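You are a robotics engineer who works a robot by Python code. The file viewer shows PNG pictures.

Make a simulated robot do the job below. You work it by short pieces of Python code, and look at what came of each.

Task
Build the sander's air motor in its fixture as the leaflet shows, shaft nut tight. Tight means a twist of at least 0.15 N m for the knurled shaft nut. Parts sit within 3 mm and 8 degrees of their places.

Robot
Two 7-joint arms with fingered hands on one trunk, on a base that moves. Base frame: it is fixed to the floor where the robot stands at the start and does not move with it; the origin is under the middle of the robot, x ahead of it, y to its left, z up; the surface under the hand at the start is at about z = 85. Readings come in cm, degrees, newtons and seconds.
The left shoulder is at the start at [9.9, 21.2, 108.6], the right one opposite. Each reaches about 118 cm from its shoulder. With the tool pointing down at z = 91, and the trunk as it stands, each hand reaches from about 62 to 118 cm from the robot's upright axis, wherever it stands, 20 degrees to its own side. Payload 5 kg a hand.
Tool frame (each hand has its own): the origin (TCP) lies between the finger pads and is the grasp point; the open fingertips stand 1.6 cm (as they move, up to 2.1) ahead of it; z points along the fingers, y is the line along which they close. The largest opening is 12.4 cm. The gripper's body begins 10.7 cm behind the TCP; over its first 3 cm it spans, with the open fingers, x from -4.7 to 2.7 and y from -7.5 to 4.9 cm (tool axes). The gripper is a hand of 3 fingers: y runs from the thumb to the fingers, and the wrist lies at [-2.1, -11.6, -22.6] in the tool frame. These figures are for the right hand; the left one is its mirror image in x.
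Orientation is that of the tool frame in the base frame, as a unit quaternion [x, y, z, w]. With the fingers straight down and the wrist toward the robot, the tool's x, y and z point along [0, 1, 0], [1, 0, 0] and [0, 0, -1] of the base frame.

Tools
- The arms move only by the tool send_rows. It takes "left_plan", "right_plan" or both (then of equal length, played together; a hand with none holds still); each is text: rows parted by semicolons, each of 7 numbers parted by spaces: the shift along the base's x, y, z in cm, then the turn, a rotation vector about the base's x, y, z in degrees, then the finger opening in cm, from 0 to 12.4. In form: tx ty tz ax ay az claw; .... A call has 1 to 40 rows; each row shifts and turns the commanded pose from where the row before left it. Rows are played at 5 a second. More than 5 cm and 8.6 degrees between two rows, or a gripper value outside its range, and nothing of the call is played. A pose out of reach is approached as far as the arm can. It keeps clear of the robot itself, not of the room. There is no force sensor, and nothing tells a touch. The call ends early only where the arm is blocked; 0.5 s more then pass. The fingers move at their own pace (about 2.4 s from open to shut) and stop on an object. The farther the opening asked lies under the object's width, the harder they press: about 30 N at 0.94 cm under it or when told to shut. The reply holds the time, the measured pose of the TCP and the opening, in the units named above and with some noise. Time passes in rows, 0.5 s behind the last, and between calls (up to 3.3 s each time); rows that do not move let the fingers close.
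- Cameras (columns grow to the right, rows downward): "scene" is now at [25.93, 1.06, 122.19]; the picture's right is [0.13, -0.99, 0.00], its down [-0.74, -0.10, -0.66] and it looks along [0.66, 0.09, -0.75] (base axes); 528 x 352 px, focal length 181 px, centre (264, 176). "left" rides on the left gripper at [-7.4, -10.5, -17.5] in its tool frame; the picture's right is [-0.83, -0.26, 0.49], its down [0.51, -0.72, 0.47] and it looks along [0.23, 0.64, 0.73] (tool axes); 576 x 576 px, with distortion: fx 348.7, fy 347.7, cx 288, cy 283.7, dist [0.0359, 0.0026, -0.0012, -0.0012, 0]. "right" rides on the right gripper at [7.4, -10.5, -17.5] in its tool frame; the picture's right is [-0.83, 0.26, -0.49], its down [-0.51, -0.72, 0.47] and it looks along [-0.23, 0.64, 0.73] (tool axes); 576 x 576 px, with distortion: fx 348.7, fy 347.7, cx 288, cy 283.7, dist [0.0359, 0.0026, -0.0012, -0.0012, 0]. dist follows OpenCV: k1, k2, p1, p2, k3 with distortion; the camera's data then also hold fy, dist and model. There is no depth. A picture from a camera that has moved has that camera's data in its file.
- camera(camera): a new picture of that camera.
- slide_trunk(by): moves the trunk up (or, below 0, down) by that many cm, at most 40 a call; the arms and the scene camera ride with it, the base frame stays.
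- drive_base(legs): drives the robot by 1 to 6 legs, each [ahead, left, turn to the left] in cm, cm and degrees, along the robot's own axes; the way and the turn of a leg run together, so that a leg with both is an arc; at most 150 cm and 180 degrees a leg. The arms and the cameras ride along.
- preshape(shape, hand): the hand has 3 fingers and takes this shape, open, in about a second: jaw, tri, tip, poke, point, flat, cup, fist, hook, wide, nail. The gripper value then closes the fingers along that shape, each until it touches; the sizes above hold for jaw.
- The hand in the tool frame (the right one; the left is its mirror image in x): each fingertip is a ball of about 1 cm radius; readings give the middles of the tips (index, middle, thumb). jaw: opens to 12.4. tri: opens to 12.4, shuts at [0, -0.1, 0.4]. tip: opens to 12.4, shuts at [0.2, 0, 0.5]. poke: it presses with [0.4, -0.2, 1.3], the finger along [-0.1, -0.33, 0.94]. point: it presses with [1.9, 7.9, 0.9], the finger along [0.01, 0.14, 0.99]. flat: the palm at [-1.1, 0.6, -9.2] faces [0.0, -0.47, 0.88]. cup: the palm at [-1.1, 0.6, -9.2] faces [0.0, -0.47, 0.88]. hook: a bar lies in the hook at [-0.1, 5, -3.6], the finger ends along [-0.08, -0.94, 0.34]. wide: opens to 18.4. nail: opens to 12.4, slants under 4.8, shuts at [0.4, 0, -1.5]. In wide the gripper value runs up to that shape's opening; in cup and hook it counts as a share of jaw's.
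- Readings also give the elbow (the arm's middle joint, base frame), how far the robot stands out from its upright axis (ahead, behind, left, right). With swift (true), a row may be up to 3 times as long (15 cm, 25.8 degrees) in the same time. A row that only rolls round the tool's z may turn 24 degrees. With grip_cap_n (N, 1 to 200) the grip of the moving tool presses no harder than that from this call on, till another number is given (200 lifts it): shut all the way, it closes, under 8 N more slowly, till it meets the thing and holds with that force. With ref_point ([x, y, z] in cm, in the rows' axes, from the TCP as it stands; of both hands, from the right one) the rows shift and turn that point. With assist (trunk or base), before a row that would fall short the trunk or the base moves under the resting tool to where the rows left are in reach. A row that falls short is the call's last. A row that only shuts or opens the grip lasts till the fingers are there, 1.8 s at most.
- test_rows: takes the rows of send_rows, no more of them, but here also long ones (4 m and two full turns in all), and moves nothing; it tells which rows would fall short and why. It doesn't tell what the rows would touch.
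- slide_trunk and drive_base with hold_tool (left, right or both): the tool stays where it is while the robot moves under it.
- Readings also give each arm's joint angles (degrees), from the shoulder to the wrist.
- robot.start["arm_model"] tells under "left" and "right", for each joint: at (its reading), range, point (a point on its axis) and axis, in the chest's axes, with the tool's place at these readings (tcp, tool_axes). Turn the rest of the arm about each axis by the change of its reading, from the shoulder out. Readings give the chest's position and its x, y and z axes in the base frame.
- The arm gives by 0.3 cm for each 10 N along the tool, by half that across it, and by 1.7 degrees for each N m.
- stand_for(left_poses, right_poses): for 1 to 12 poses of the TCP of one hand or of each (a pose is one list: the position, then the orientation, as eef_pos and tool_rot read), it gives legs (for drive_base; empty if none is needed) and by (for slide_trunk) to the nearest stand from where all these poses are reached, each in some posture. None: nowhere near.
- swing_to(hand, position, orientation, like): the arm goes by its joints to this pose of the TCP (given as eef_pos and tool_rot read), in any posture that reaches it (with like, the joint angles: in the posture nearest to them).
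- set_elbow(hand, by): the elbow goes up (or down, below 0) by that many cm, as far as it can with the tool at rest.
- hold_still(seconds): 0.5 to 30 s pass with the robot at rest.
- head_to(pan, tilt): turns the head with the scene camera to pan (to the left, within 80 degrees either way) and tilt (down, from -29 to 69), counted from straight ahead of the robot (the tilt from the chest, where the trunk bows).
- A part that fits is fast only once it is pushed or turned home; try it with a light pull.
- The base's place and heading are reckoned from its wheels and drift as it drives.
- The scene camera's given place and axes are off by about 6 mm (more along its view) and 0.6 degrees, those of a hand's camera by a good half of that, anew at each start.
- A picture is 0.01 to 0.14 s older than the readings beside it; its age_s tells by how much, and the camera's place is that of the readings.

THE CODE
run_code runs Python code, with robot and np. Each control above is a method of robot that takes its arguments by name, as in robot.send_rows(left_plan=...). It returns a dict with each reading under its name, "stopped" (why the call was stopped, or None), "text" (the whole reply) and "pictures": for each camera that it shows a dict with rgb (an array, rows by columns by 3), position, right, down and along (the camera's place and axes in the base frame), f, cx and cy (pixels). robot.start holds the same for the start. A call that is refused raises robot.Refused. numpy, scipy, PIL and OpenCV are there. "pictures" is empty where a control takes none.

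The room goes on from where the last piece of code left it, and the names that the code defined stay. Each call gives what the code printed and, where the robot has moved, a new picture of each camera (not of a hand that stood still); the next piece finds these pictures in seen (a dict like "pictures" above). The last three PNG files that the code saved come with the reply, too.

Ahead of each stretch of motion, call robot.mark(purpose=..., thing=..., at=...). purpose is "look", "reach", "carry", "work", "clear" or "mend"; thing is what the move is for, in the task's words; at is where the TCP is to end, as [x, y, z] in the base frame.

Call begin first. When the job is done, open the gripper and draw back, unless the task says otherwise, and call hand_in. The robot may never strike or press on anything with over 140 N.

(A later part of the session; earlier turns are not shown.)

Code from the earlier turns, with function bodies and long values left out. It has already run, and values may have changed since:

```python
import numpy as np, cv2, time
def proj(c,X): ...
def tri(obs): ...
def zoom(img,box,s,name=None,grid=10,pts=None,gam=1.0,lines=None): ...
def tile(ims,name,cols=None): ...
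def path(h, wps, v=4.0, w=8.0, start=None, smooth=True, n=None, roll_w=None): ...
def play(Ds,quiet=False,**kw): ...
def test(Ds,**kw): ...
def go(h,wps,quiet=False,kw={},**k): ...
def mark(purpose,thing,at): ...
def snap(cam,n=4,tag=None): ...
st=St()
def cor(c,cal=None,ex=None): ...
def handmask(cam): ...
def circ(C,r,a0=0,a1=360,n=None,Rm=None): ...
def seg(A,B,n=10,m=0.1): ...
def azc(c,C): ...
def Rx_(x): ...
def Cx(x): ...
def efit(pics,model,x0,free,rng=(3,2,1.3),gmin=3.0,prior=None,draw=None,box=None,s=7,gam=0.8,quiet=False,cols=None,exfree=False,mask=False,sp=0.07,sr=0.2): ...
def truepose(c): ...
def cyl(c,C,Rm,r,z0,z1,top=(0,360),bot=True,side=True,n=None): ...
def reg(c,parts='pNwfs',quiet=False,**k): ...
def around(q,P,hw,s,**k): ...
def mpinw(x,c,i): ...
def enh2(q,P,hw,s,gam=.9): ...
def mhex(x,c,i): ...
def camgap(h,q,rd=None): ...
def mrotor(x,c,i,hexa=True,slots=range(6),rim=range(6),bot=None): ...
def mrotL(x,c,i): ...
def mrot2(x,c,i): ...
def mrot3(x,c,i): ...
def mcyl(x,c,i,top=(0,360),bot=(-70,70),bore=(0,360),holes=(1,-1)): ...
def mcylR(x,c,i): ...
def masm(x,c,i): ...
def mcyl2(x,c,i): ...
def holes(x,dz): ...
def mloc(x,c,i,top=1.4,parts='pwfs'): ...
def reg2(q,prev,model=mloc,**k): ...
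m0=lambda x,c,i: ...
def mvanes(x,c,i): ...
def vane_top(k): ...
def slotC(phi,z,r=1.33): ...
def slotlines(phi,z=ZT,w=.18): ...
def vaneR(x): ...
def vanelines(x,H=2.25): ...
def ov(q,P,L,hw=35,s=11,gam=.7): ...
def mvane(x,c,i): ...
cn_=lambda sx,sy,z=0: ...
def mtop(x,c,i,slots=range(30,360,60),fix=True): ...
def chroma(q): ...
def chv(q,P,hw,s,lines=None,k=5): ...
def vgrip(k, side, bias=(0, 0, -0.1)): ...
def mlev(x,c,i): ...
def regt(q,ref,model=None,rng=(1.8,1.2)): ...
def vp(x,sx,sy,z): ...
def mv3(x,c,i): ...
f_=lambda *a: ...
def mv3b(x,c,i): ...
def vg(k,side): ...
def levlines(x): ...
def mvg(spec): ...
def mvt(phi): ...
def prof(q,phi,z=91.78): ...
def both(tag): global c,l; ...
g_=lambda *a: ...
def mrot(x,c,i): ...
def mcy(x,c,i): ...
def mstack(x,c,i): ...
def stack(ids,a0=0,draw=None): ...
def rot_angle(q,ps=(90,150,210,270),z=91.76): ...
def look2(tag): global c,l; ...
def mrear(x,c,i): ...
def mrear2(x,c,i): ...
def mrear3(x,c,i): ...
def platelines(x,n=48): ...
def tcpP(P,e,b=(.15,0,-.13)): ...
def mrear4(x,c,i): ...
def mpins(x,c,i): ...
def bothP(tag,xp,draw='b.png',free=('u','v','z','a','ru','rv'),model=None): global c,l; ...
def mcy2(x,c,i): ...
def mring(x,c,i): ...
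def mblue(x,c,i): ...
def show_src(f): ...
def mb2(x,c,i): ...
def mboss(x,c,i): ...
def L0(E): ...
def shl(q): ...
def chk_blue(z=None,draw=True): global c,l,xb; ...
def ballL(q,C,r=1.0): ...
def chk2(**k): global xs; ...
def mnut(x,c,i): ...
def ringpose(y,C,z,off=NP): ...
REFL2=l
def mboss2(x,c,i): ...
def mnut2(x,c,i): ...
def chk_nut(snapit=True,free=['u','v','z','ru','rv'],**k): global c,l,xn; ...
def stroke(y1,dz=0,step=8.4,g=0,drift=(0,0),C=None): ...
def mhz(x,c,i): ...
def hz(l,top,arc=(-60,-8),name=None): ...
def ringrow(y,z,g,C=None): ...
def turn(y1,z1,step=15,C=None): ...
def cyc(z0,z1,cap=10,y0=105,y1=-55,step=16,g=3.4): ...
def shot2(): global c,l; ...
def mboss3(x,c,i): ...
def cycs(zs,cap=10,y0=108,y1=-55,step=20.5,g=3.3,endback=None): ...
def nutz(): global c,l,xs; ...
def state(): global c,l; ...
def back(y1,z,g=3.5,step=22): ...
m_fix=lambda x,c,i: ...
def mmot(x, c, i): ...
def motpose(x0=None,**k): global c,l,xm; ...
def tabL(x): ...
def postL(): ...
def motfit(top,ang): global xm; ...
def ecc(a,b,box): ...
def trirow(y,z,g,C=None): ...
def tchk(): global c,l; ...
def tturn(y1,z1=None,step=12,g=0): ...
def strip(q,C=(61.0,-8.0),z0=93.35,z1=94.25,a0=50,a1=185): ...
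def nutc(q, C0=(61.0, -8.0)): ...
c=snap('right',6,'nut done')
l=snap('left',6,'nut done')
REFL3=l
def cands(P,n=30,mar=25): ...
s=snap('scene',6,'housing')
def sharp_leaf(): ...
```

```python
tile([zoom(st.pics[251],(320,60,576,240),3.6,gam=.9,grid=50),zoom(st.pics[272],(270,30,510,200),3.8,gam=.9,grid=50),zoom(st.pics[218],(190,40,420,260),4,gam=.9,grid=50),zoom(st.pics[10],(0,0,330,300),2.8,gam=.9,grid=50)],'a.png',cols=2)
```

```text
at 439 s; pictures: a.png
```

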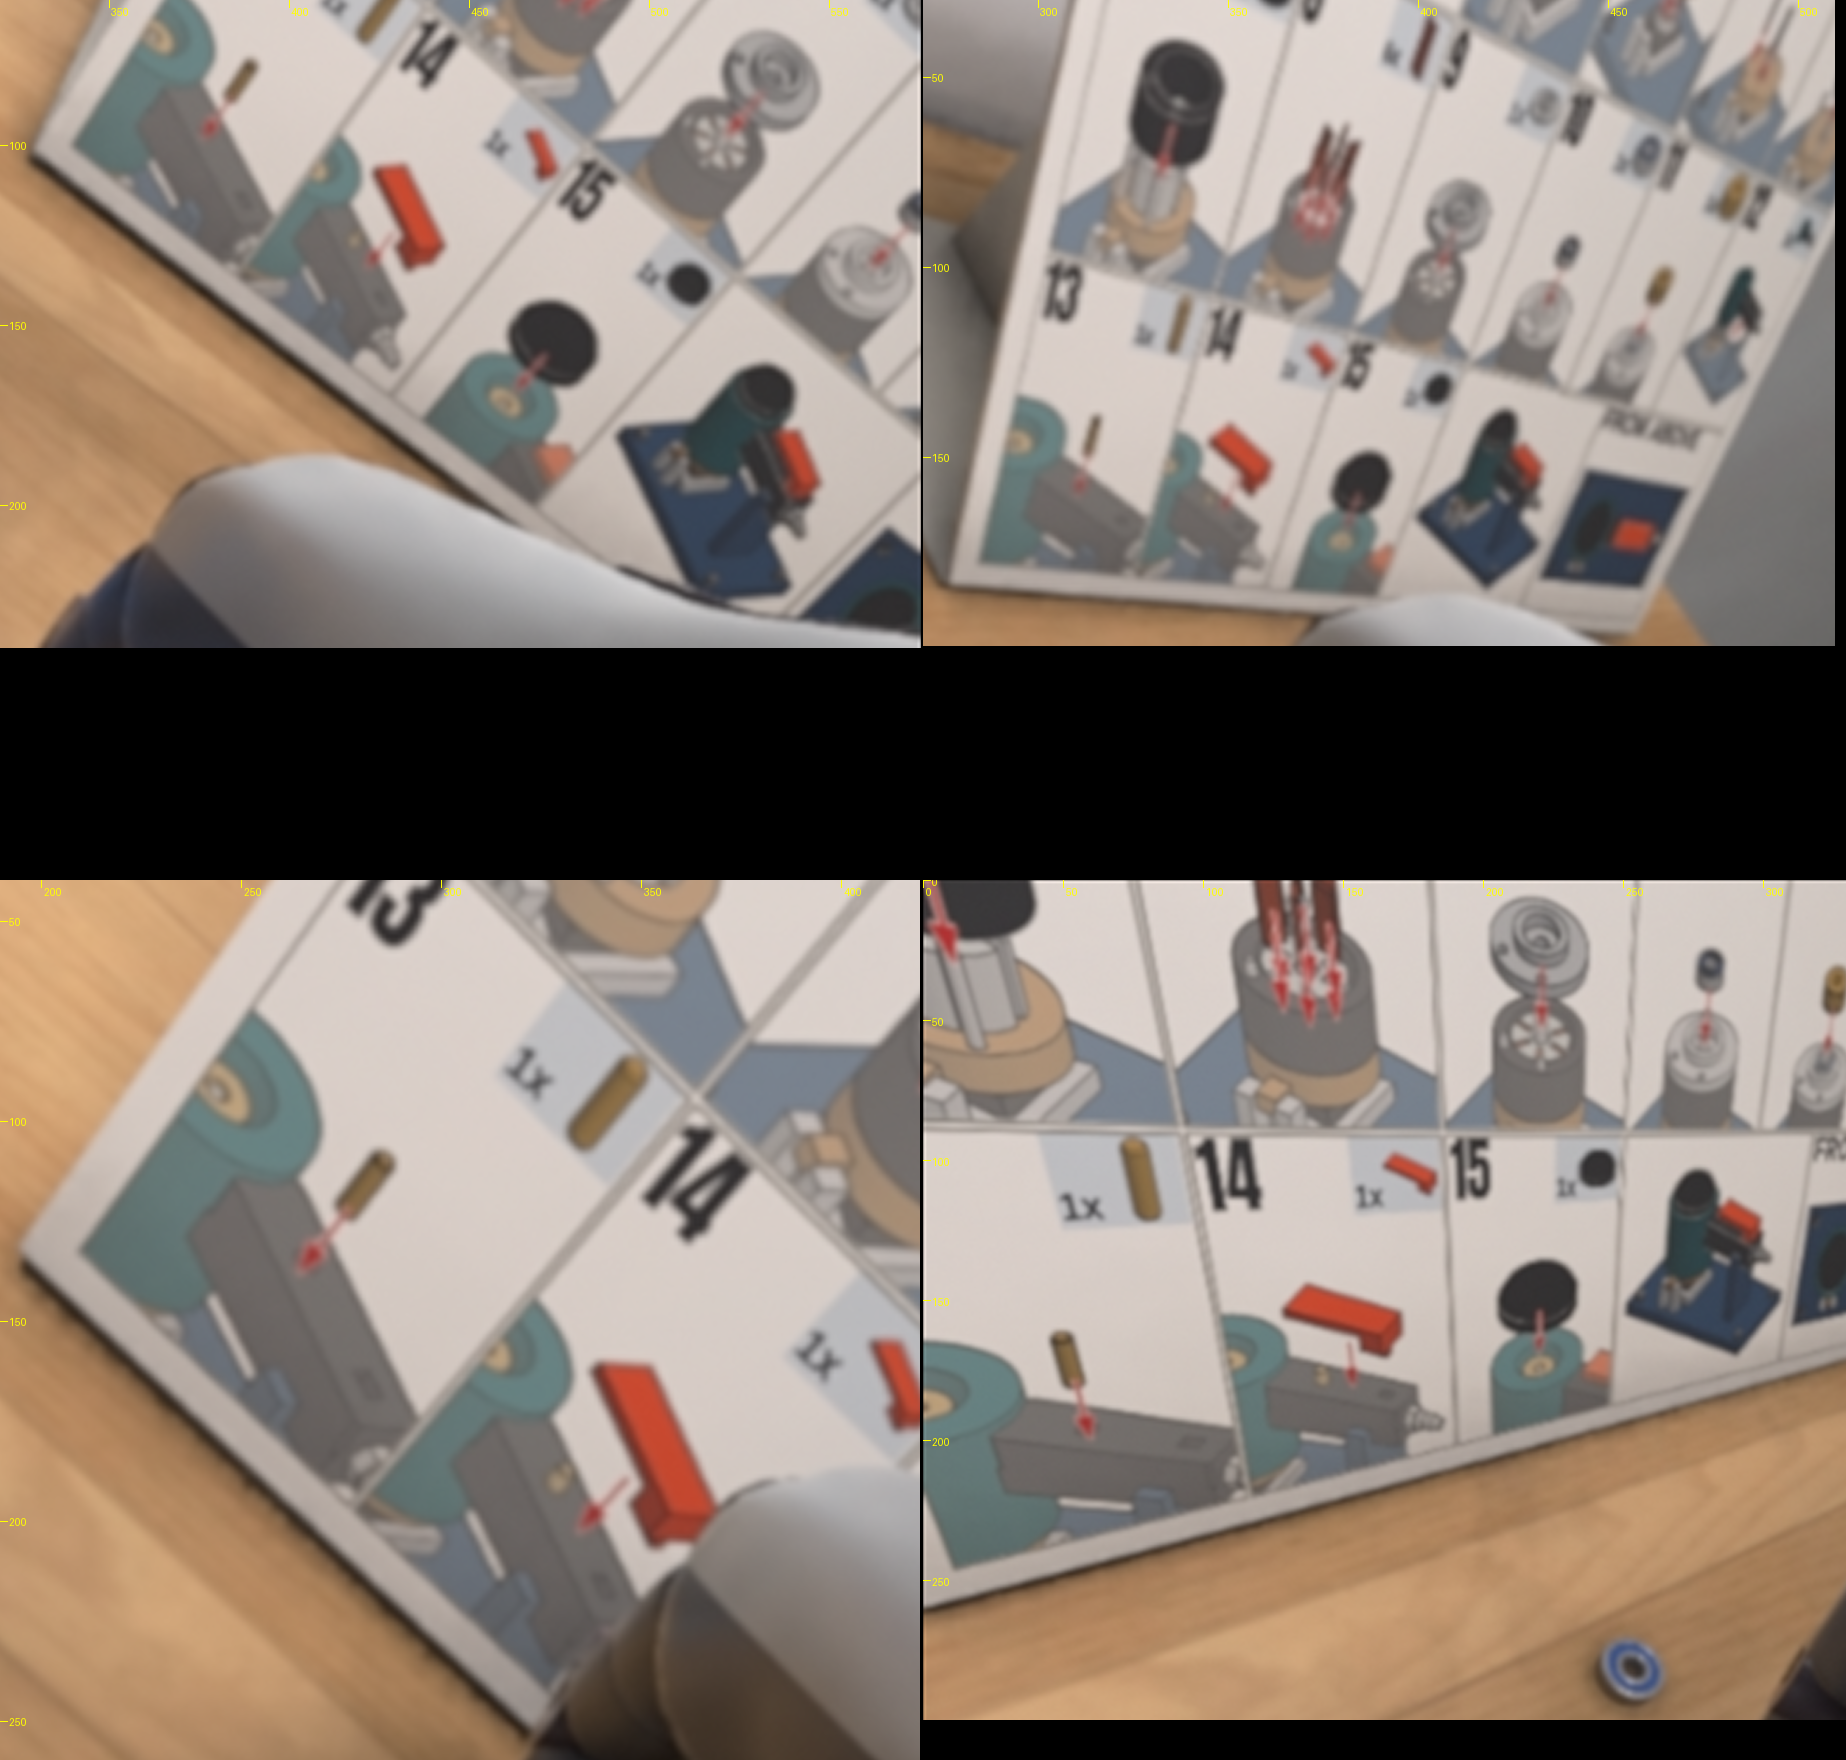

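```python
P=(64.4,-47,89)
tile([around(st.pics[i],P,w,600/2/w,gam=.7) for i,w in ((98,60),(94,60),(44,70),(172,70),(119,60),(319,60))],'a.png',cols=3)
tile([zoom(st.pics[i],(300,330,576,576),2.2,gam=.7,grid=20) for i in (24,22,19)],'b.png',cols=3)
```

```text
at 439 s; pictures: a.png, b.png
```

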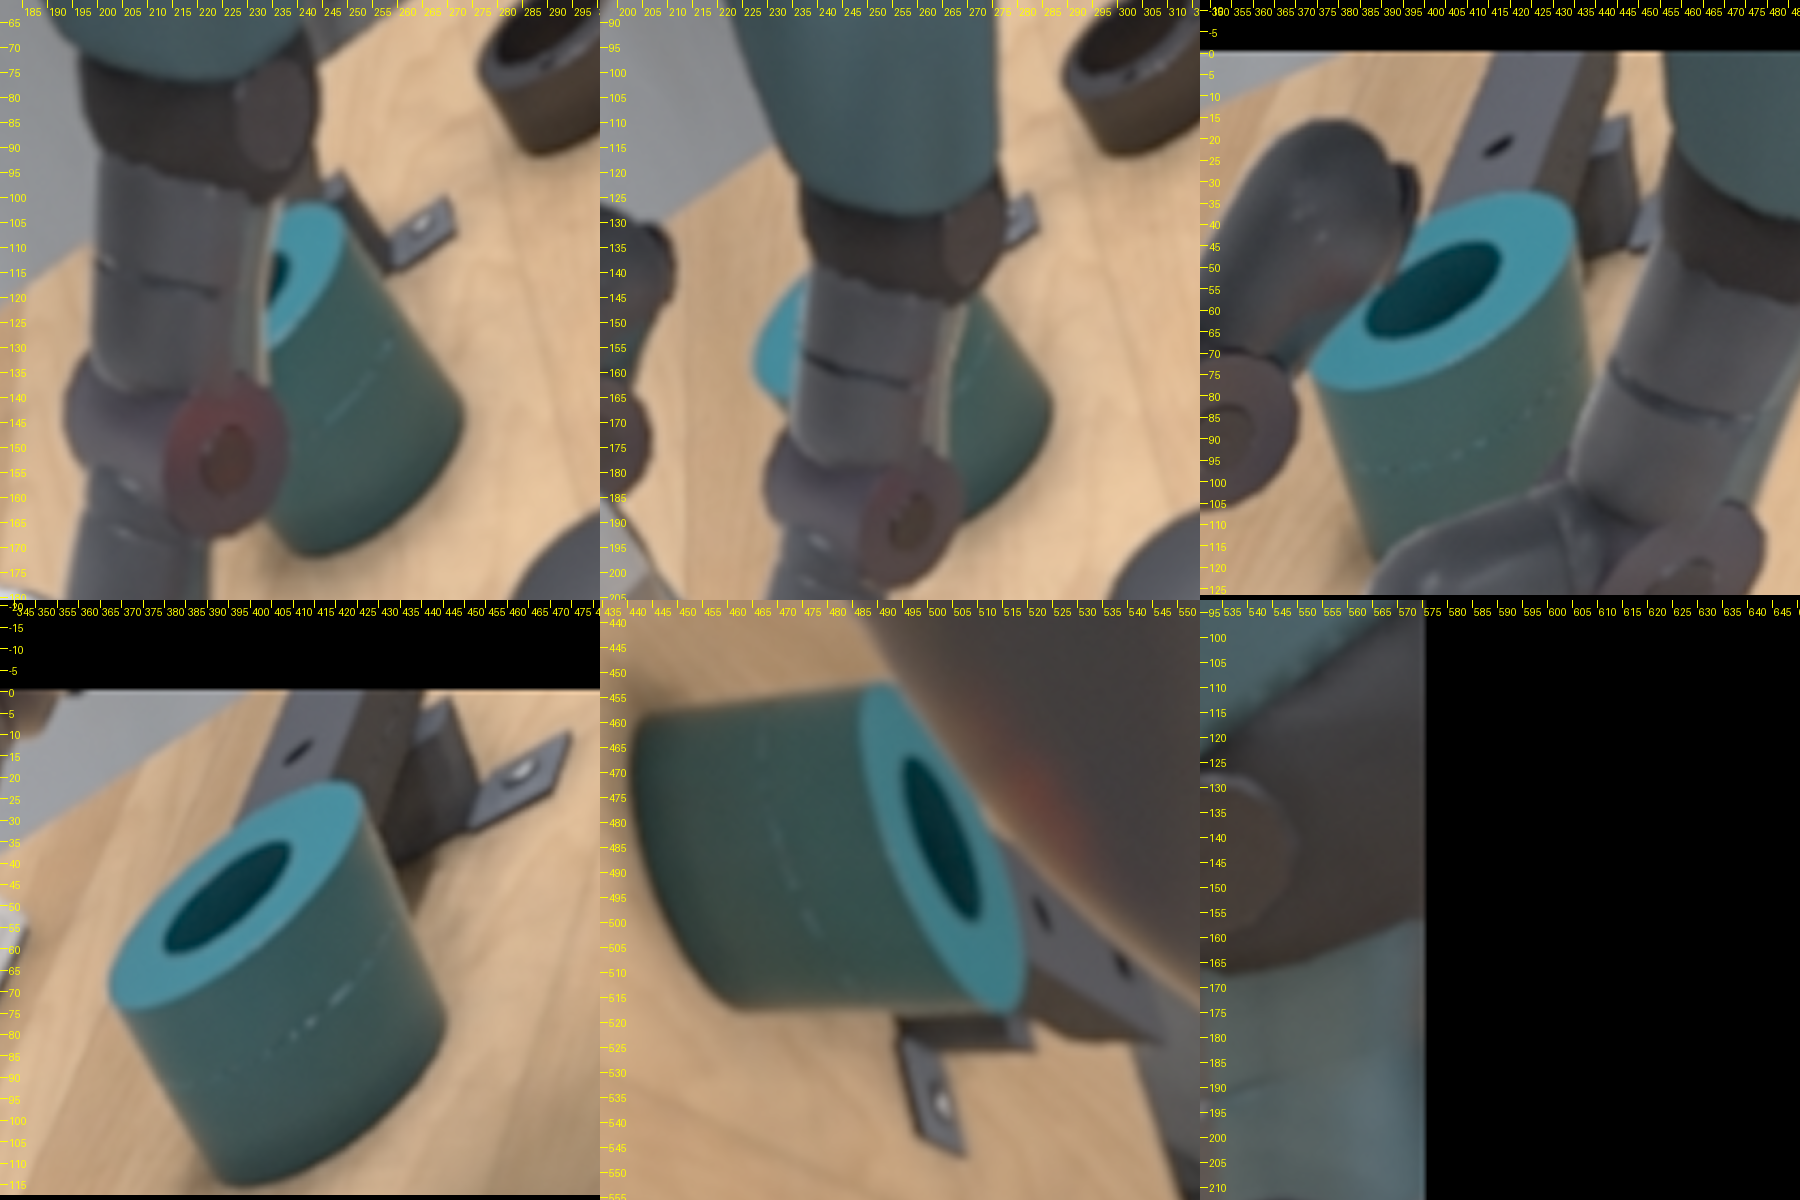

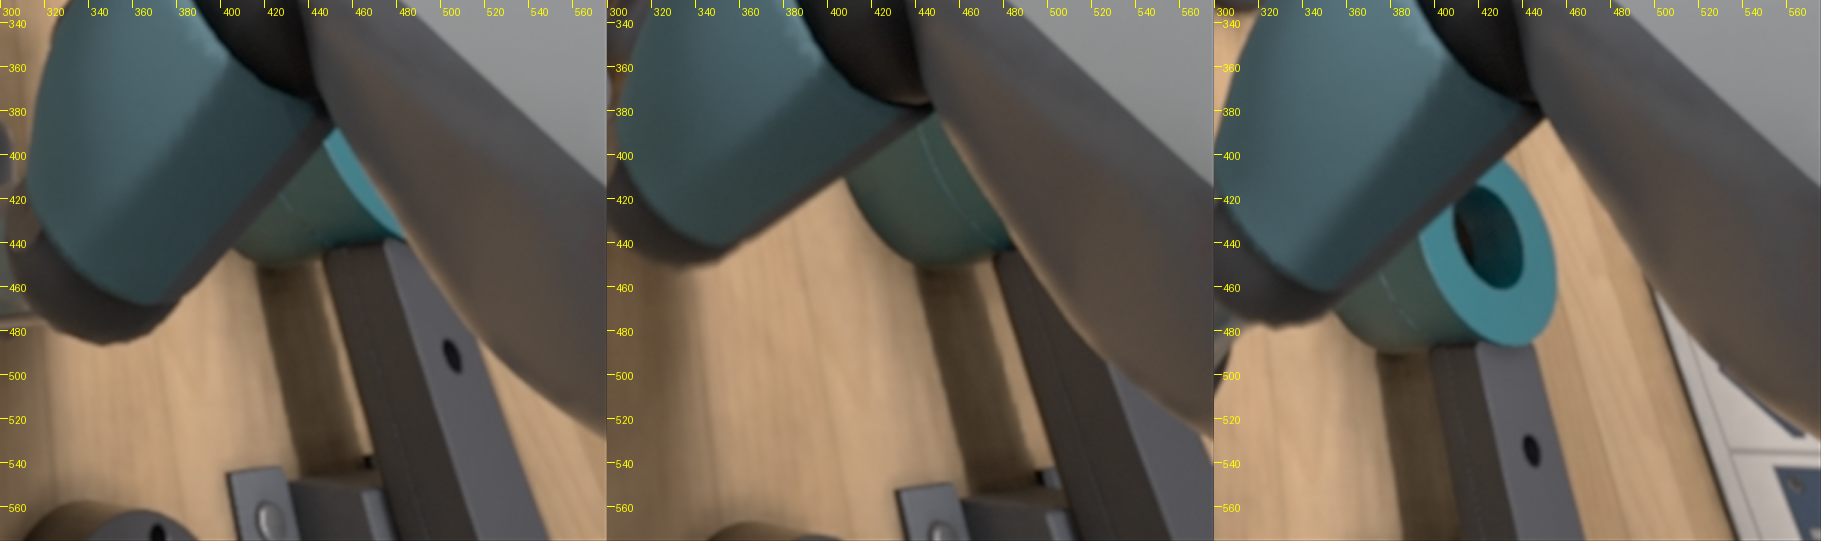

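```python
Q=st.pics
print('top centre',tri([(cor(Q[172]),(392.5,48.5)),(cor(Q[119]),(503,483)),(cor(Q[101]),(52,219)),(cor(Q[19]),(425,438))]))
print('round hole',tri([(cor(Q[172]),(409,14.5)),(cor(Q[119]),(523.3,498)),(cor(Q[101]),(172,233)),(cor(Q[19]),(444.5,534.5)),(cor(Q[24]),(505.5,491.5))]))
print('square hole',tri([(cor(Q[119]),(539,508)),(cor(Q[101]),(236.5,237.7))]))
def mhous(x,c,i):
    C=Cx(x);Rm=Rx_(x);n=Rm[:,2];az=x['az'][i]-x['a'];E=[];A=x['parts'][i]
    L=lambda p:C+Rm@np.array(p,float)
    if 't' in A: E+=[circ(C,x['r'],az+A['t'][0],az+A['t'][1],40,Rm)]
    if 'i' in A: E+=[circ(C,x['ri'],az+A['i'][0],az+A['i'][1],28,Rm)]
    if 'b' in A: E+=[circ(C-n*x['h'],x['r'],az+A['b'][0],az+A['b'][1],26,Rm)]
    w=x['w']/2;zt=-x['dt'];l=x['l']
    if 'h' in A:
        l0,l1=A['h'];l1=min(l1,l)
        E+=[seg(L((s*w,-l0,zt)),L((s*w,-l1,zt)),14) for s in (1,-1)]
    if 'hb' in A:
        s,l0,l1=A['hb'];E+=[seg(L((s*w,-l0,zt-x['hh'])),L((s*w,-l1,zt-x['hh'])),12)]
    if 'e' in A: E+=[seg(L((-w,-l,zt)),L((w,-l,zt)),8)]
    if 'o' in A: E+=[circ(L((0,-x['lo'],zt)),x['ro'],n=12,Rm=Rm)]
    if 'q' in A:
        a,b=x['qa']/2,x['qb']/2;V=[L((sx*a,-x['lq']+sy*b,zt)) for sx,sy in ((1,1),(1,-1),(-1,-1),(-1,1))]
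        E+=[seg(V[k],V[(k+1)%4],4,.2) for k in range(4)]
    return E
```

```text
top centre (array([ 65.21, -44.99,  91.  ]), [0.09, 0.06, 0.04, 0.11])
round hole (array([ 65.2 , -51.13,  90.64]), [0.13, 0.07, 0.16, 0.13, 0.13])
square hole (array([ 65.27, -55.87,  90.66]), [0.0, 0.0])
at 439 s; pictures: none, as the robot has not moved
```

```python
ids=[101,172,119,19,24]
x0=dict(u=65.21,v=-44.99,z=91.0,a=0,ru=0,rv=0,r=3.45,ri=1.75,h=6.0,w=2.6,dt=.35,hh=2.4,l=12.2,lo=6.14,ro=.42,lq=10.88,qa=.8,qb=.8)
x0['az']=[azc(cor(Q[i]),(65.2,-45,91)) for i in ids]
x0['parts']=[dict(t=(-15,175),i=(-180,180),b=(-20,60),h=(3.6,12),hb=(-1,3.8,12),e=1,o=1,q=1),
             dict(t=(-180,180),i=(-180,180),b=(-80,80),h=(5,8),o=1),
             dict(t=(-150,90),i=(-180,180),b=(-80,80),o=1),
             dict(t=(-10,200),i=(0,200),h=(3.6,8),o=1),
             dict(h=(4.5,9),o=1,hb=(-1,3.8,9))]
tile([ov(Q[i],(65.2,-48,90),L0(mhous(x0,cor(Q[i]),k)),hw=hw,s=300/hw) for k,(i,hw) in enumerate(zip(ids,(160,70,70,100,100)))],'a.png',cols=3)
```

```text
at 439 s; pictures: a.png
```

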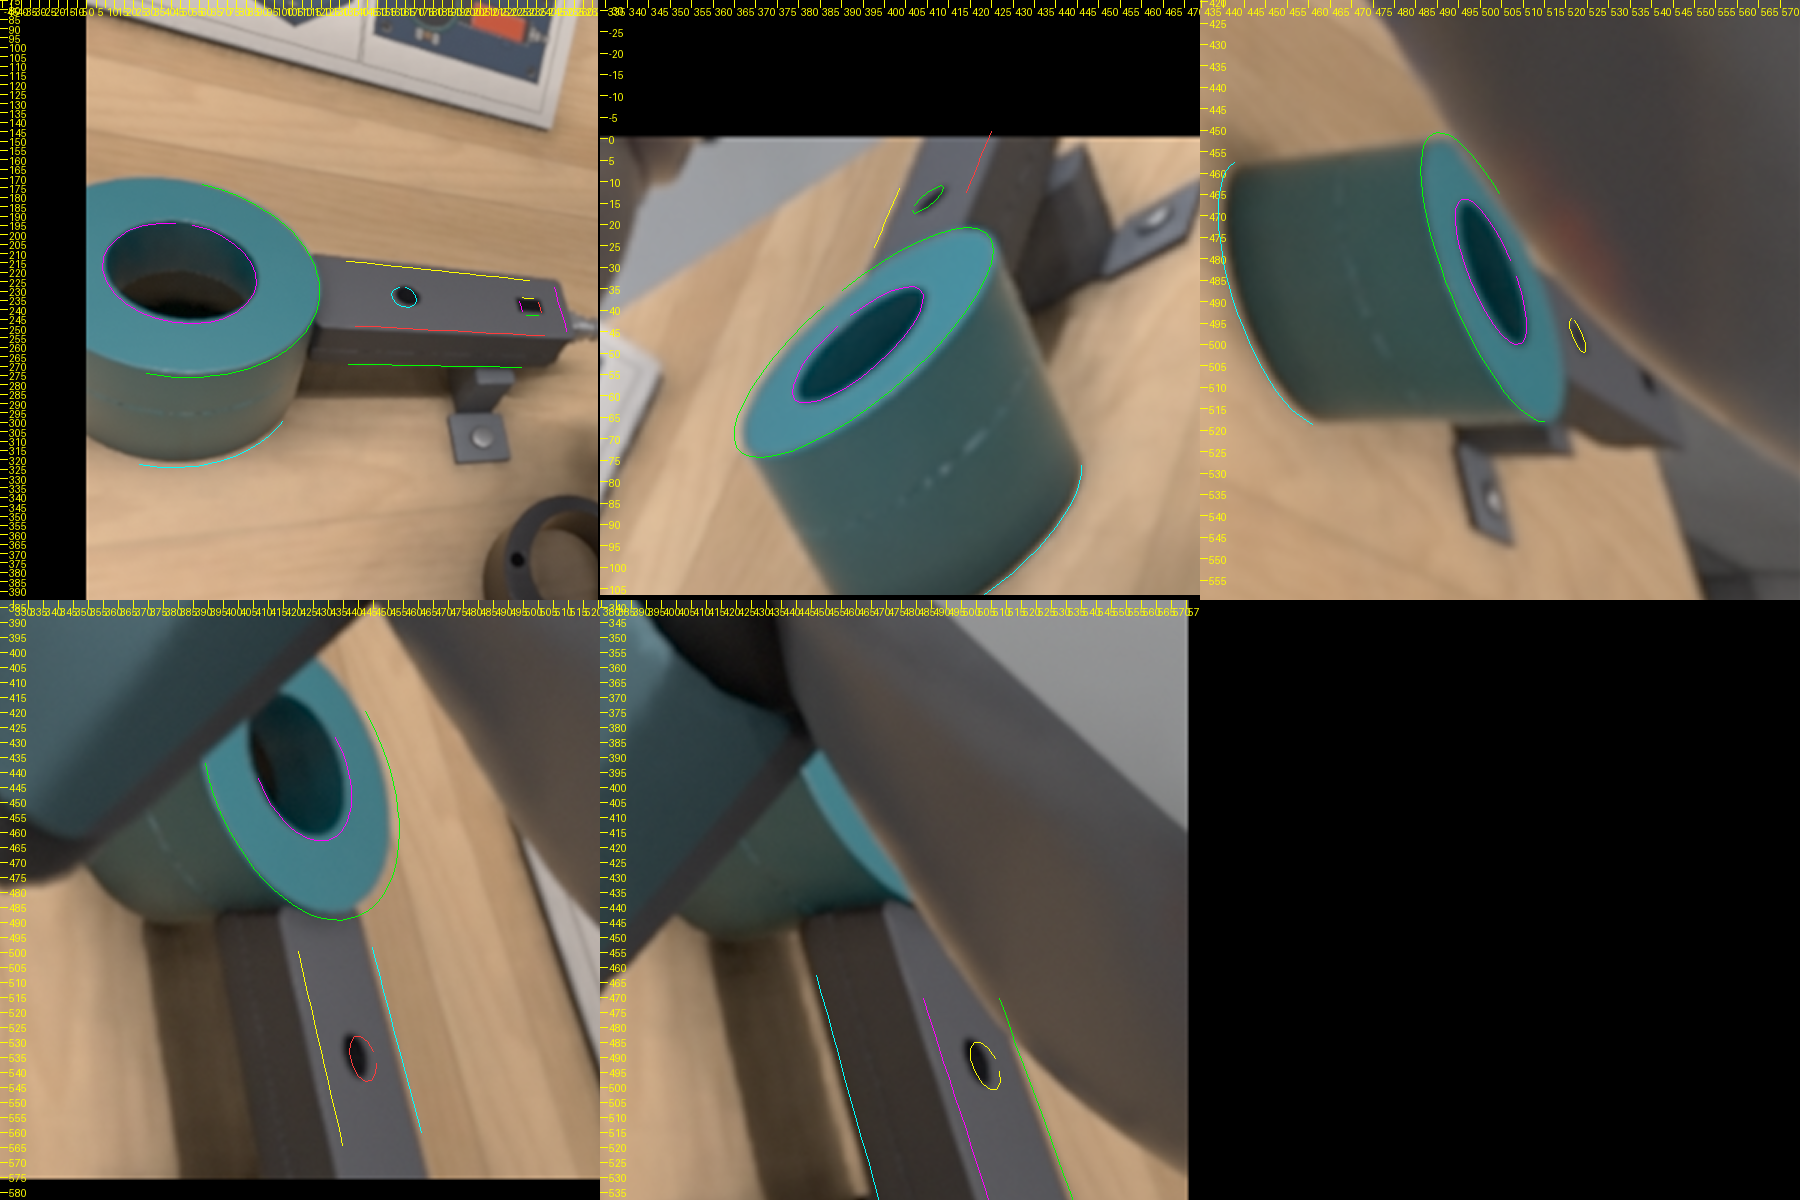

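```python
x0.update(r=3.38,w=2.95,h=5.9,hh=2.6)
sv={i:Q[i].get('ex') for i in ids}
QQ=[dict(Q[i]) for i in ids]
XHs=efit(QQ,mhous,x0,['u','v','z','a','r','ri','h','w','dt','hh','l','lo','ro','lq','qa','qb'],rng=(4,2.5,1.5),gmin=2,exfree=True,sp=.08,sr=.15,draw='a.png',s=2.6,cols=3)
```

```text
u=65.161(0.06) v=-44.976(0.05) z=90.936(0.05) a=0.128(0.12) r=3.380(0.01) ri=1.722(0.01) h=5.878(0.01) w=2.892(0.01) dt=0.393(0.01) hh=2.283(0.01) l=12.456(0.04) lo=6.196(0.02) ro=0.391(0.01) lq=10.791(0.03) qa=0.598(0.03) qb=1.028(0.02) | n [(169, 170), (128, 134), (105, 106), (108, 108), (50, 52)] med 0.12 ex [[-0.04  0.05 -0.11  0.    0.13  0.04]
 [-0.03 -0.01  0.1  -0.17 -0.14 -0.12]
 [ 0.05  0.01 -0.    0.05 -0.    0.13]
 [-0.   -0.04 -0.01 -0.07  0.02 -0.03]
 [ 0.02 -0.01  0.02 -0.04 -0.02  0.02]]
at 439 s; pictures: a.png
```

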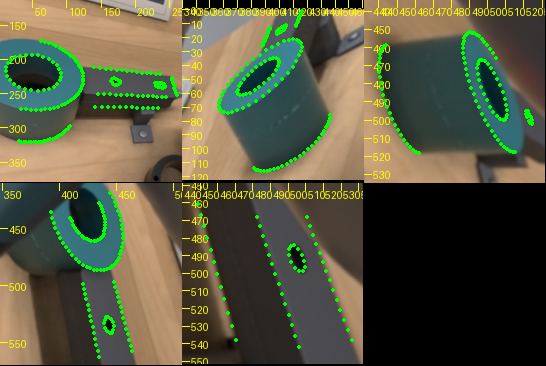

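```python
pH=np.array([65.16-.03,-44.98+.08,90.15]);eH=np.array([0.,0,0])
p=st.p['right'].copy()
D=path('right',[(p+[0,0,2.6],(-15,0,0),3.8),((61.6,-12,98.2),(-13,0,0),5),((64.3,-37,97),(-3,0,0),9),(pH+[0,.3,4.4],eH,9)],v=3.6)
print(np.round(D,1));print(test({'right':D}))
mark('reach','housing',pH)
play({'right':D})
c=snap('right',4,'housing hover')
x0=dict(XHs);x0['az']=[azc(cor(c),Cx(XHs))];x0['parts']=[dict(t=(-180,180),i=(-180,180),b=(-80,80),h=(3.6,12),o=1,q=1)]
ov(c,Cx(XHs),L0(mhous(x0,cor(c),0)),hw=130,s=3.5).save('a.png')
```

```text
[[ 60.9  -7.8  94.7 -15.    0.    0.    3.8]
 [ 60.9  -7.8  96.3 -15.    0.    0.    3.8]
 [ 61.2  -9.7  97.7 -14.1   0.    0.    4.3]
 [ 61.7 -13.   98.2 -12.6   0.    0.    5.2]
 [ 62.1 -16.5  98.  -11.2   0.    0.    5.7]
 [ 62.5 -19.9  97.8  -9.8   0.    0.    6.3]
 [ 62.8 -23.3  97.7  -8.5   0.    0.    6.8]
 [ 63.2 -26.8  97.5  -7.1   0.    0.    7.4]
 [ 63.6 -30.2  97.3  -5.7   0.    0.    7.9]
 [ 63.9 -33.6  97.2  -4.3   0.    0.    8.5]
 [ 64.3 -37.1  97.   -3.    0.    0.    9. ]
 [ 64.7 -40.3  95.9  -1.7   0.    0.    9. ]
 [ 65.  -43.1  95.   -0.6   0.    0.    9. ]
 [ 65.1 -44.6  94.6   0.    0.    0.    9. ]]
every row is in reach
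right fingertips at the last pose, as now bent (base frame): [[78.7, -17.5, 94.0], [79.6, -19.9, 93.9], [73.6, -20.7, 94.1]]
t 442.3 chest [-5.84, -15.28, 110.07]
right cmd [ 65.13 -44.6   94.55] [0. 0. 0.] g9.00 | dp [-0.05  0.01 -0.25] dr [-0.16  0.03 -0.46] w 9.06 q [144.4, 58.4, -104.9, 100.3, 73.1, -62.3, 47.6] tips [[1.09, 5.47, 0.49], [-1.26, 5.45, 0.54], [0.09, -5.56, 0.45]]
at 442 s; pictures: scene, right, a.png
```

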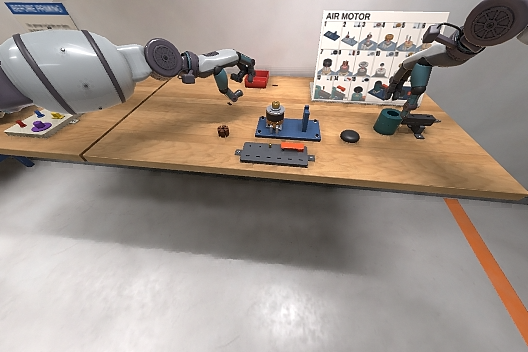

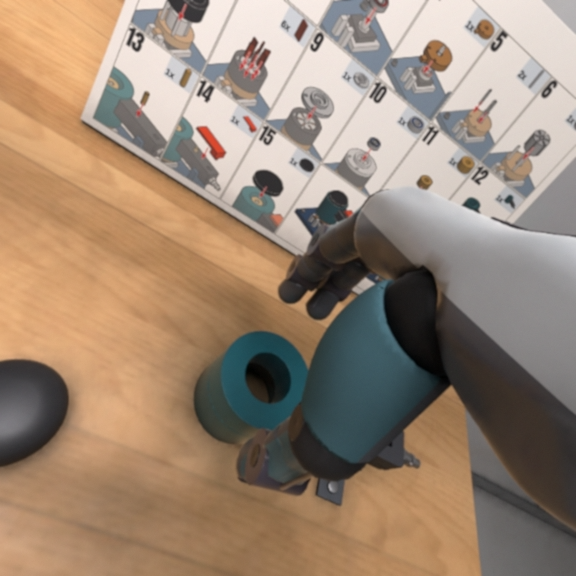

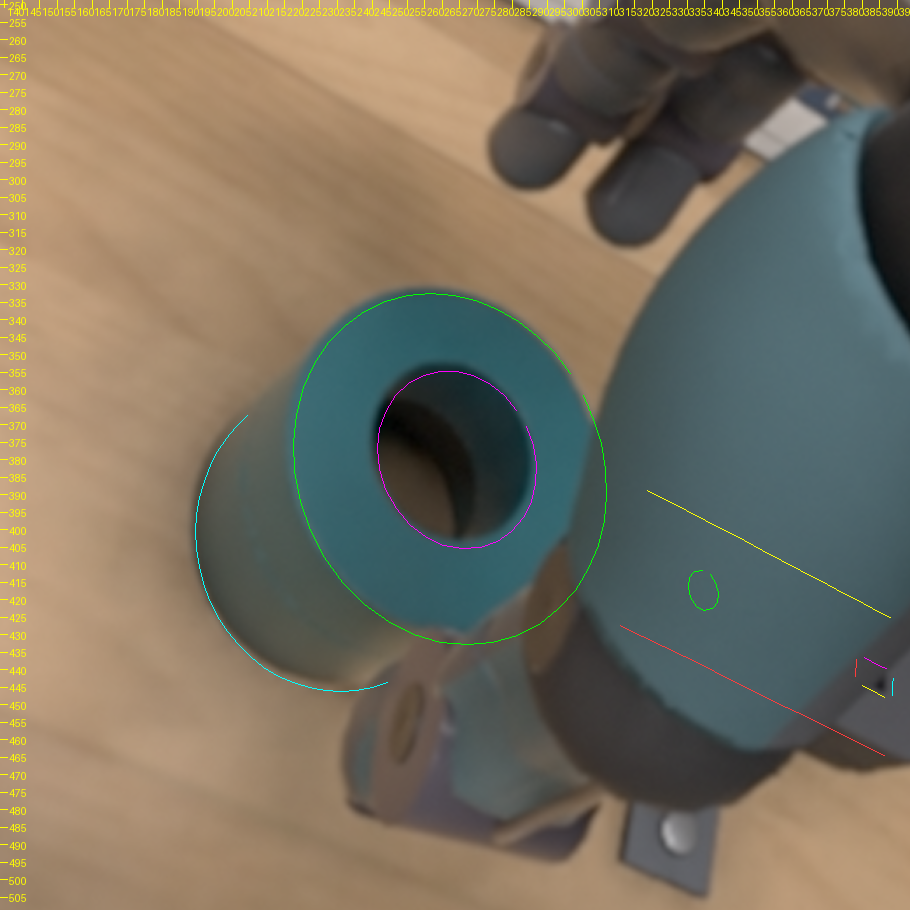

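```python
x0['parts']=[dict(t=(-160,-10),i=(-180,180),b=(-80,30))]
x0['parts']=[dict(t=(-195,25),i=(-180,180),b=(-80,35))]
xh=efit([c],mhous,x0,['u','v'],rng=(3.5,2,1.2),gmin=2,draw='a.png',s=5)
tp,tR=truepose(c);print(tp,tp-c['cp'])
```

```text
u=65.252(0.01) v=-44.805(0.00) | n [(94, 94)] med 0.16 
[ 65.1  -44.58  94.22] [-0.03  0.02 -0.33]
at 442 s; pictures: a.png
```

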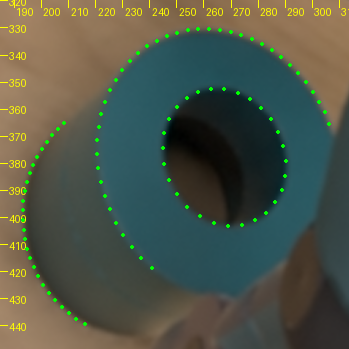

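```python
pH=np.array([65.22,-44.87,90.2])
go('right',[(pH+[0,0,2.4],eH,9),(pH,eH,9)],n=4)
c1=snap('right',4,'housing low')
x0=dict(xh);x0['az']=[azc(cor(c1),Cx(XHs))];x0['parts']=[dict(t=(-140,20),i=(-170,20),b=(-80,25))]
xh=efit([c1],mhous,x0,['u','v'],rng=(4,2,1.2),gmin=2,draw='a.png',s=5)
tp,tR=truepose(c1);print(tp,tp-c1['cp'],tR.T@(Cx(xh)-tp))
```

```text
t 443.4 chest [-5.83, -15.3, 110.07]
right cmd [ 65.22 -44.87  90.2 ] [0. 0. 0.] g9.00 | dp [ 0.14  0.02 -0.18] dr [-0.07  0.09 -0.46] w 9.06 q [140.7, 58.8, -105.1, 100.6, 69.8, -59.7, 49.2] tips [[1.09, 5.47, 0.49], [-1.26, 5.45, 0.54], [0.09, -5.56, 0.45]]
u=65.276(0.01) v=-44.988(0.00) | n [(94, 94)] med 0.18 
[ 65.27 -45.08  89.93] [ 0.05 -0.21 -0.27] [ 0.09  0.   -1.01]
at 443 s; pictures: scene, right, a.png
```

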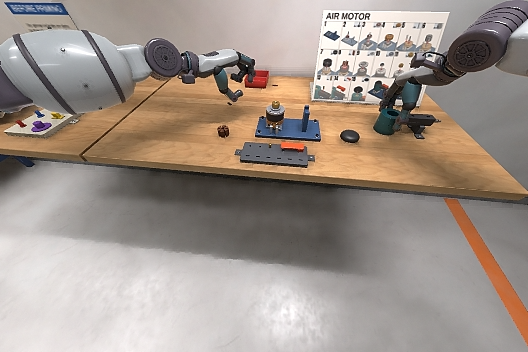

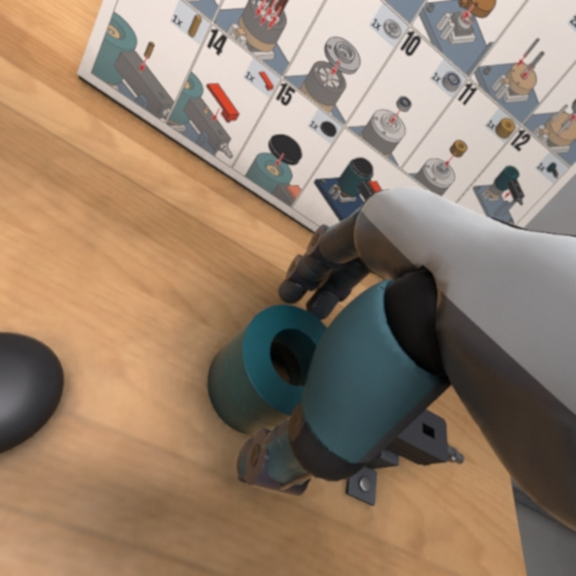

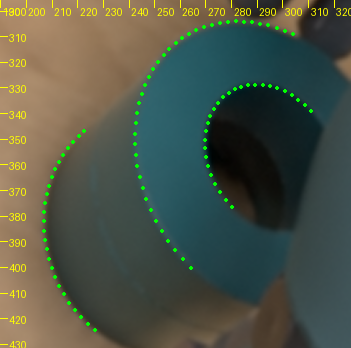

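```python
p=st.p['right']+[0,0.06,0]
play({'right':np.array([np.r_[st.p['right'],eH,9],np.r_[p,eH,9],np.r_[p,eH,0]])},grip_cap_n=25)
c2=snap('right',4,'housing gripped')
mark('carry','housing',(61.05,-7.85,94.0))
go('right',[(p+[0,0,3.0],eH,0)],n=4)
c=snap('right',4,'housing lifted')
print(c2['tips'].tolist(),c['tips'].tolist())
tile([zoom(q,(190,280,490,510),2,gam=.7,grid=20) for q in (c1,c2,c)],'a.png',cols=3)
```

```text
t 445.3 chest [-5.84, -15.29, 110.07]
right cmd [ 65.22 -44.81  90.2 ] [0. 0. 0.] g0.00 | dp [ 0.    0.14 -0.24] dr [-0.16  0.03 -0.46] w 6.38 q [140.7, 58.8, -105.0, 100.7, 69.7, -59.7, 49.3] tips [[1.22, 3.86, 0.52], [-1.2, 4.09, 0.44], [-0.03, -4.46, 0.44]]
t 446.5 chest [-5.85, -15.34, 110.51]
right cmd [ 65.22 -44.81  93.2 ] [0. 0. 0.] g0.00 | dp [ 0.08 -0.01 -0.27] dr [ 0.09  0.07 -0.37] w 5.74 q [141.6, 58.7, -103.6, 100.1, 71.6, -61.6, 47.8] tips [[1.33, 3.75, 0.56], [-1.26, 3.98, 0.48], [-0.05, -4.2, 0.38]]
[[1.22, 3.86, 0.52], [-1.2, 4.09, 0.44], [-0.03, -4.46, 0.44]] [[1.33, 3.75, 0.56], [-1.26, 3.98, 0.48], [-0.05, -4.2, 0.38]]
at 447 s; pictures: scene, right, a.png
```

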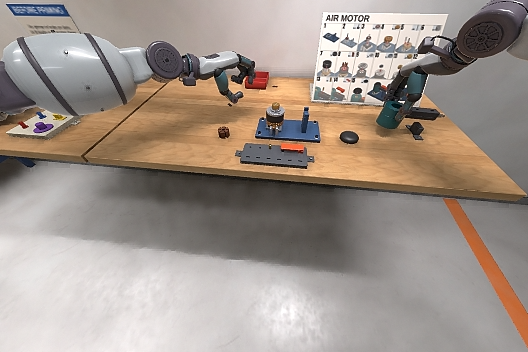

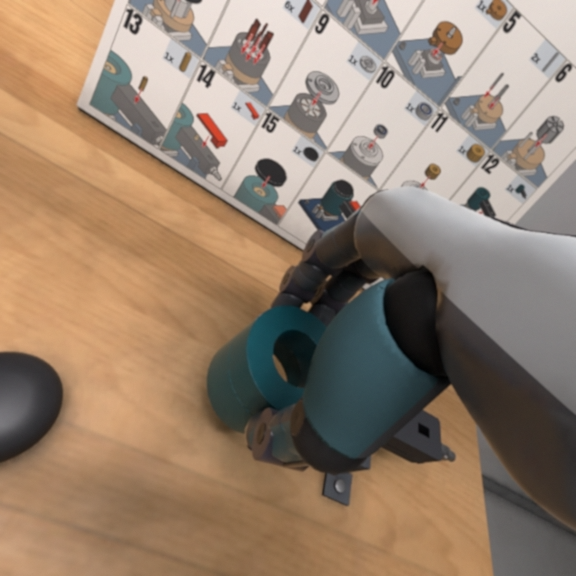

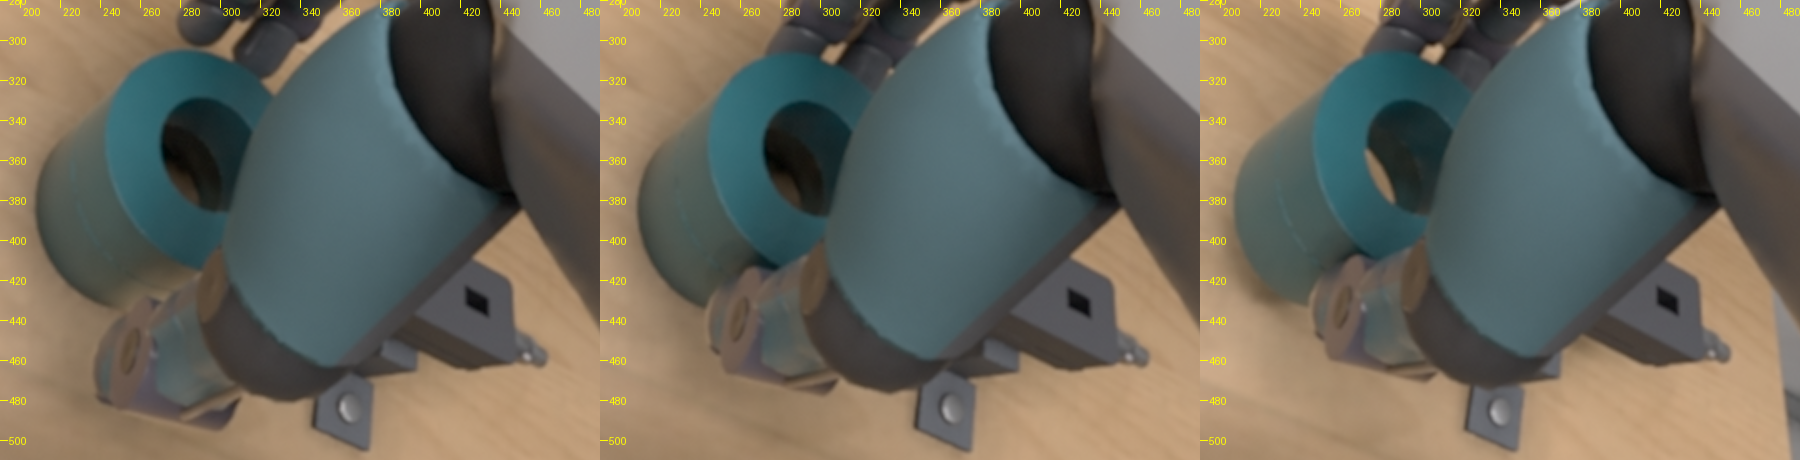

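```python
pT=np.array([61.0,-7.95,98.55])
D=path('right',[((64.8,-41,98),eH,0),((63,-24,101),eH,0),((61.2,-9.6,100.9),eH,0),(pT+[0,0,1.6],eH,0),(pT,eH,0)],v=3.2)
print(np.round(D[:,:3],1).tolist());print(test({'right':D}))
play({'right':D})
c=snap('right',4,'housing over');l=snap('left',4,'housing over');regt(l,REFL3,m_fix);reg(c,'pNwft')
print(c['tips'].tolist())
tile([zoom(c,(130,270,490,560),2.6,gam=.7,grid=20),zoom(l,(370,130,576,420),2.6,gam=.7,grid=20)],'a.png')
```

```text
[[65.2, -44.8, 93.2], [65.1, -44.0, 94.3], [64.9, -42.4, 96.3], [64.7, -40.2, 98.1], [64.4, -37.2, 98.7], [64.1, -34.2, 99.2], [63.8, -31.2, 99.7], [63.4, -28.2, 100.3], [63.1, -25.2, 100.8], [62.8, -22.2, 101.0], [62.4, -19.2, 101.0], [62.0, -16.2, 100.9], [61.6, -13.2, 100.9], [61.3, -10.1, 100.9], [61.0, -8.0, 99.9], [61.0, -8.0, 98.6]]
every row is in reach
right fingertips at the last pose, as now bent (base frame): [[63.1, 15.9, 97.9], [64.1, 13.6, 97.9], [56.0, 11.9, 98.0]]
t 450.0 chest [-5.81, -15.29, 109.81]
right cmd [61.   -7.95 98.55] [0. 0. 0.] g0.00 | dp [ 0.09  0.02 -0.18] dr [ 0.07 -0.09 -0.37] w 5.68 q [145.5, 25.4, -99.4, 100.6, 70.7, -76.9, 79.0] tips [[1.33, 3.75, 0.56], [-1.34, 3.93, 0.51], [-0.01, -4.07, 0.25]]
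326 left true-cmd [ 0.27 -0.11 -0.01] [-0.26 -0.18  0.16] trk med 0.42
reg 325 right score 80 true-cmd [ 0.08  0.01 -0.28] [-0.4  -0.   -0.13]
[[1.33, 3.75, 0.56], [-1.34, 3.93, 0.51], [-0.01, -4.07, 0.25]]
at 450 s; pictures: scene, right, a.png
```

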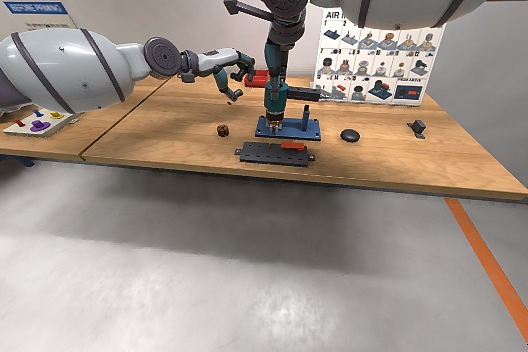

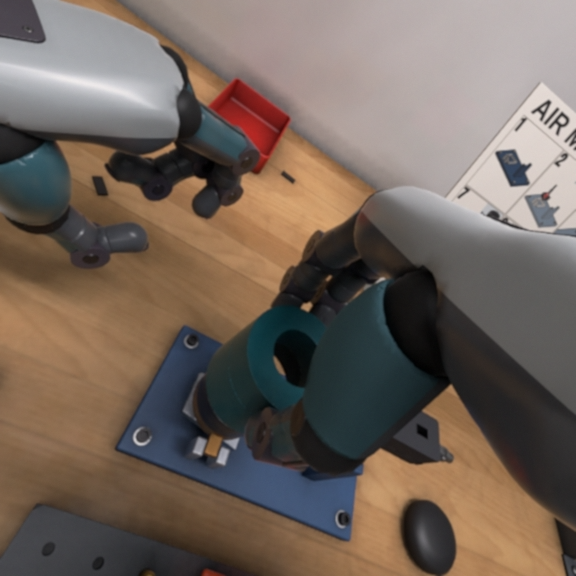

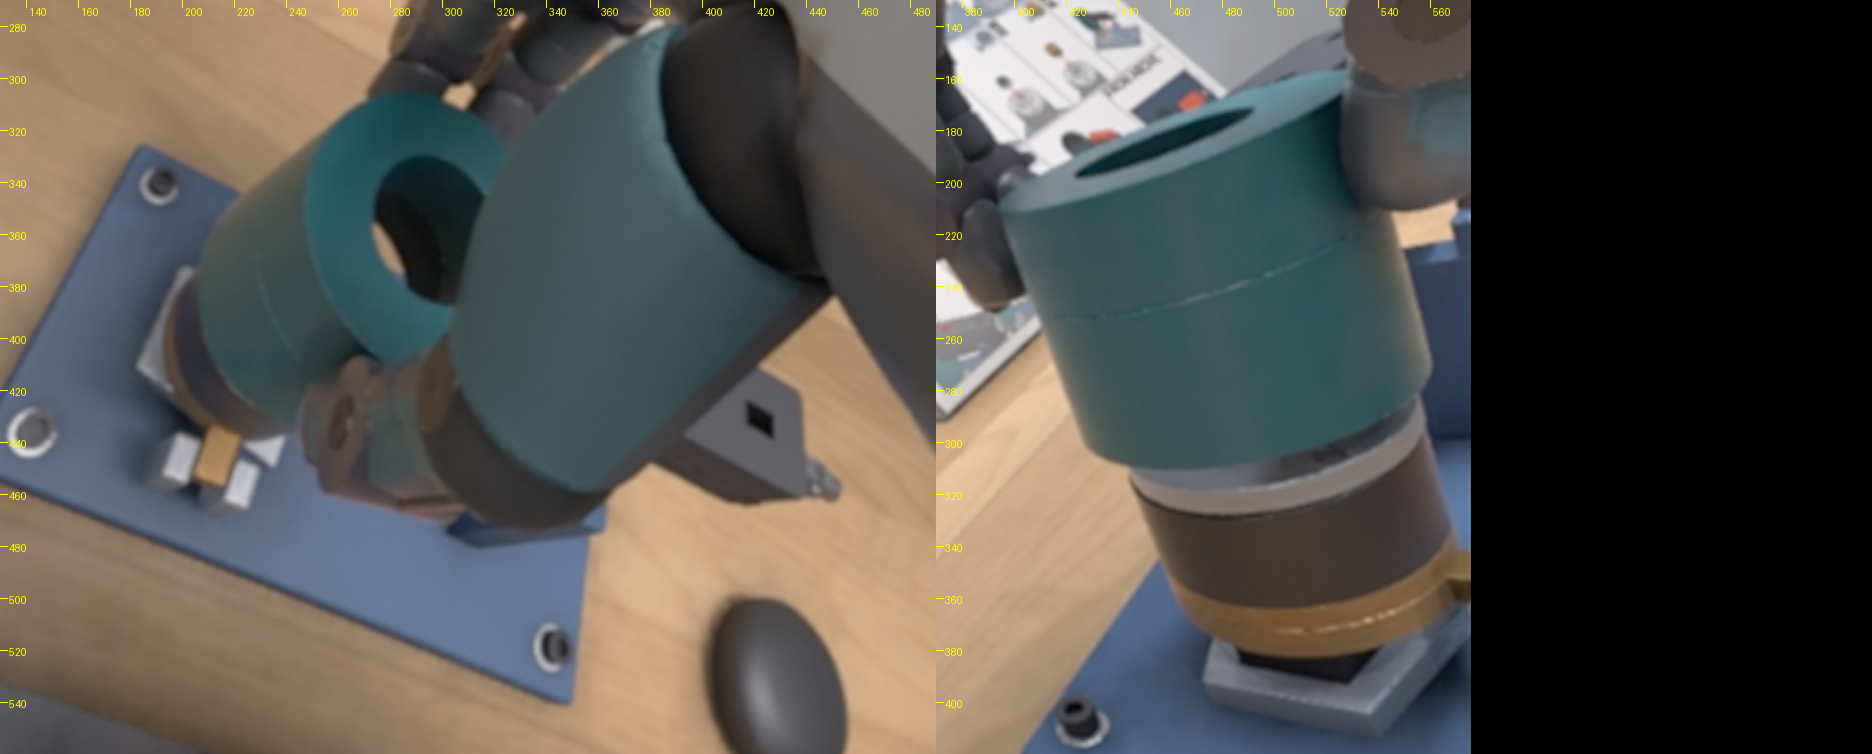

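```python
def mhous2(x,c,i):
    E=mhous(x,c,i);C=Cx(x);Rm=Rx_(x);A=x['parts'][i]
    if 's' in A:
        E+=cyl(c,C,Rm,x['r'],A['s'][0],A['s'][1],top=None,bot=None,side=True)
    return E
tp,tR=truepose(c);C0=tp+tR@np.array([-.05,-.05,-1.0])
x0=dict(XHs);x0.update(u=C0[0],v=C0[1],z=C0[2],a=0,ru=3,rv=0,az=[azc(cor(q),C0) for q in (c,l)])
x0['parts']=[dict(t=(-140,15),i=(-170,20),b=(-80,15),h=(10.2,12.2),e=1,q=1,hb=(-1,9.8,12)),dict(t=(-75,55),i=(-180,180),b=(-80,80),s=(-5.6,-3.0))]
tile([ov(c,C0+[0,-3,-2],L0(mhous2(x0,cor(c),0)),hw=150,s=3),ov(l,C0-[0,0,3],L0(mhous2(x0,cor(l),1)),hw=100,s=4.5)],'a.png')
```

```text
at 450 s; pictures: a.png
```

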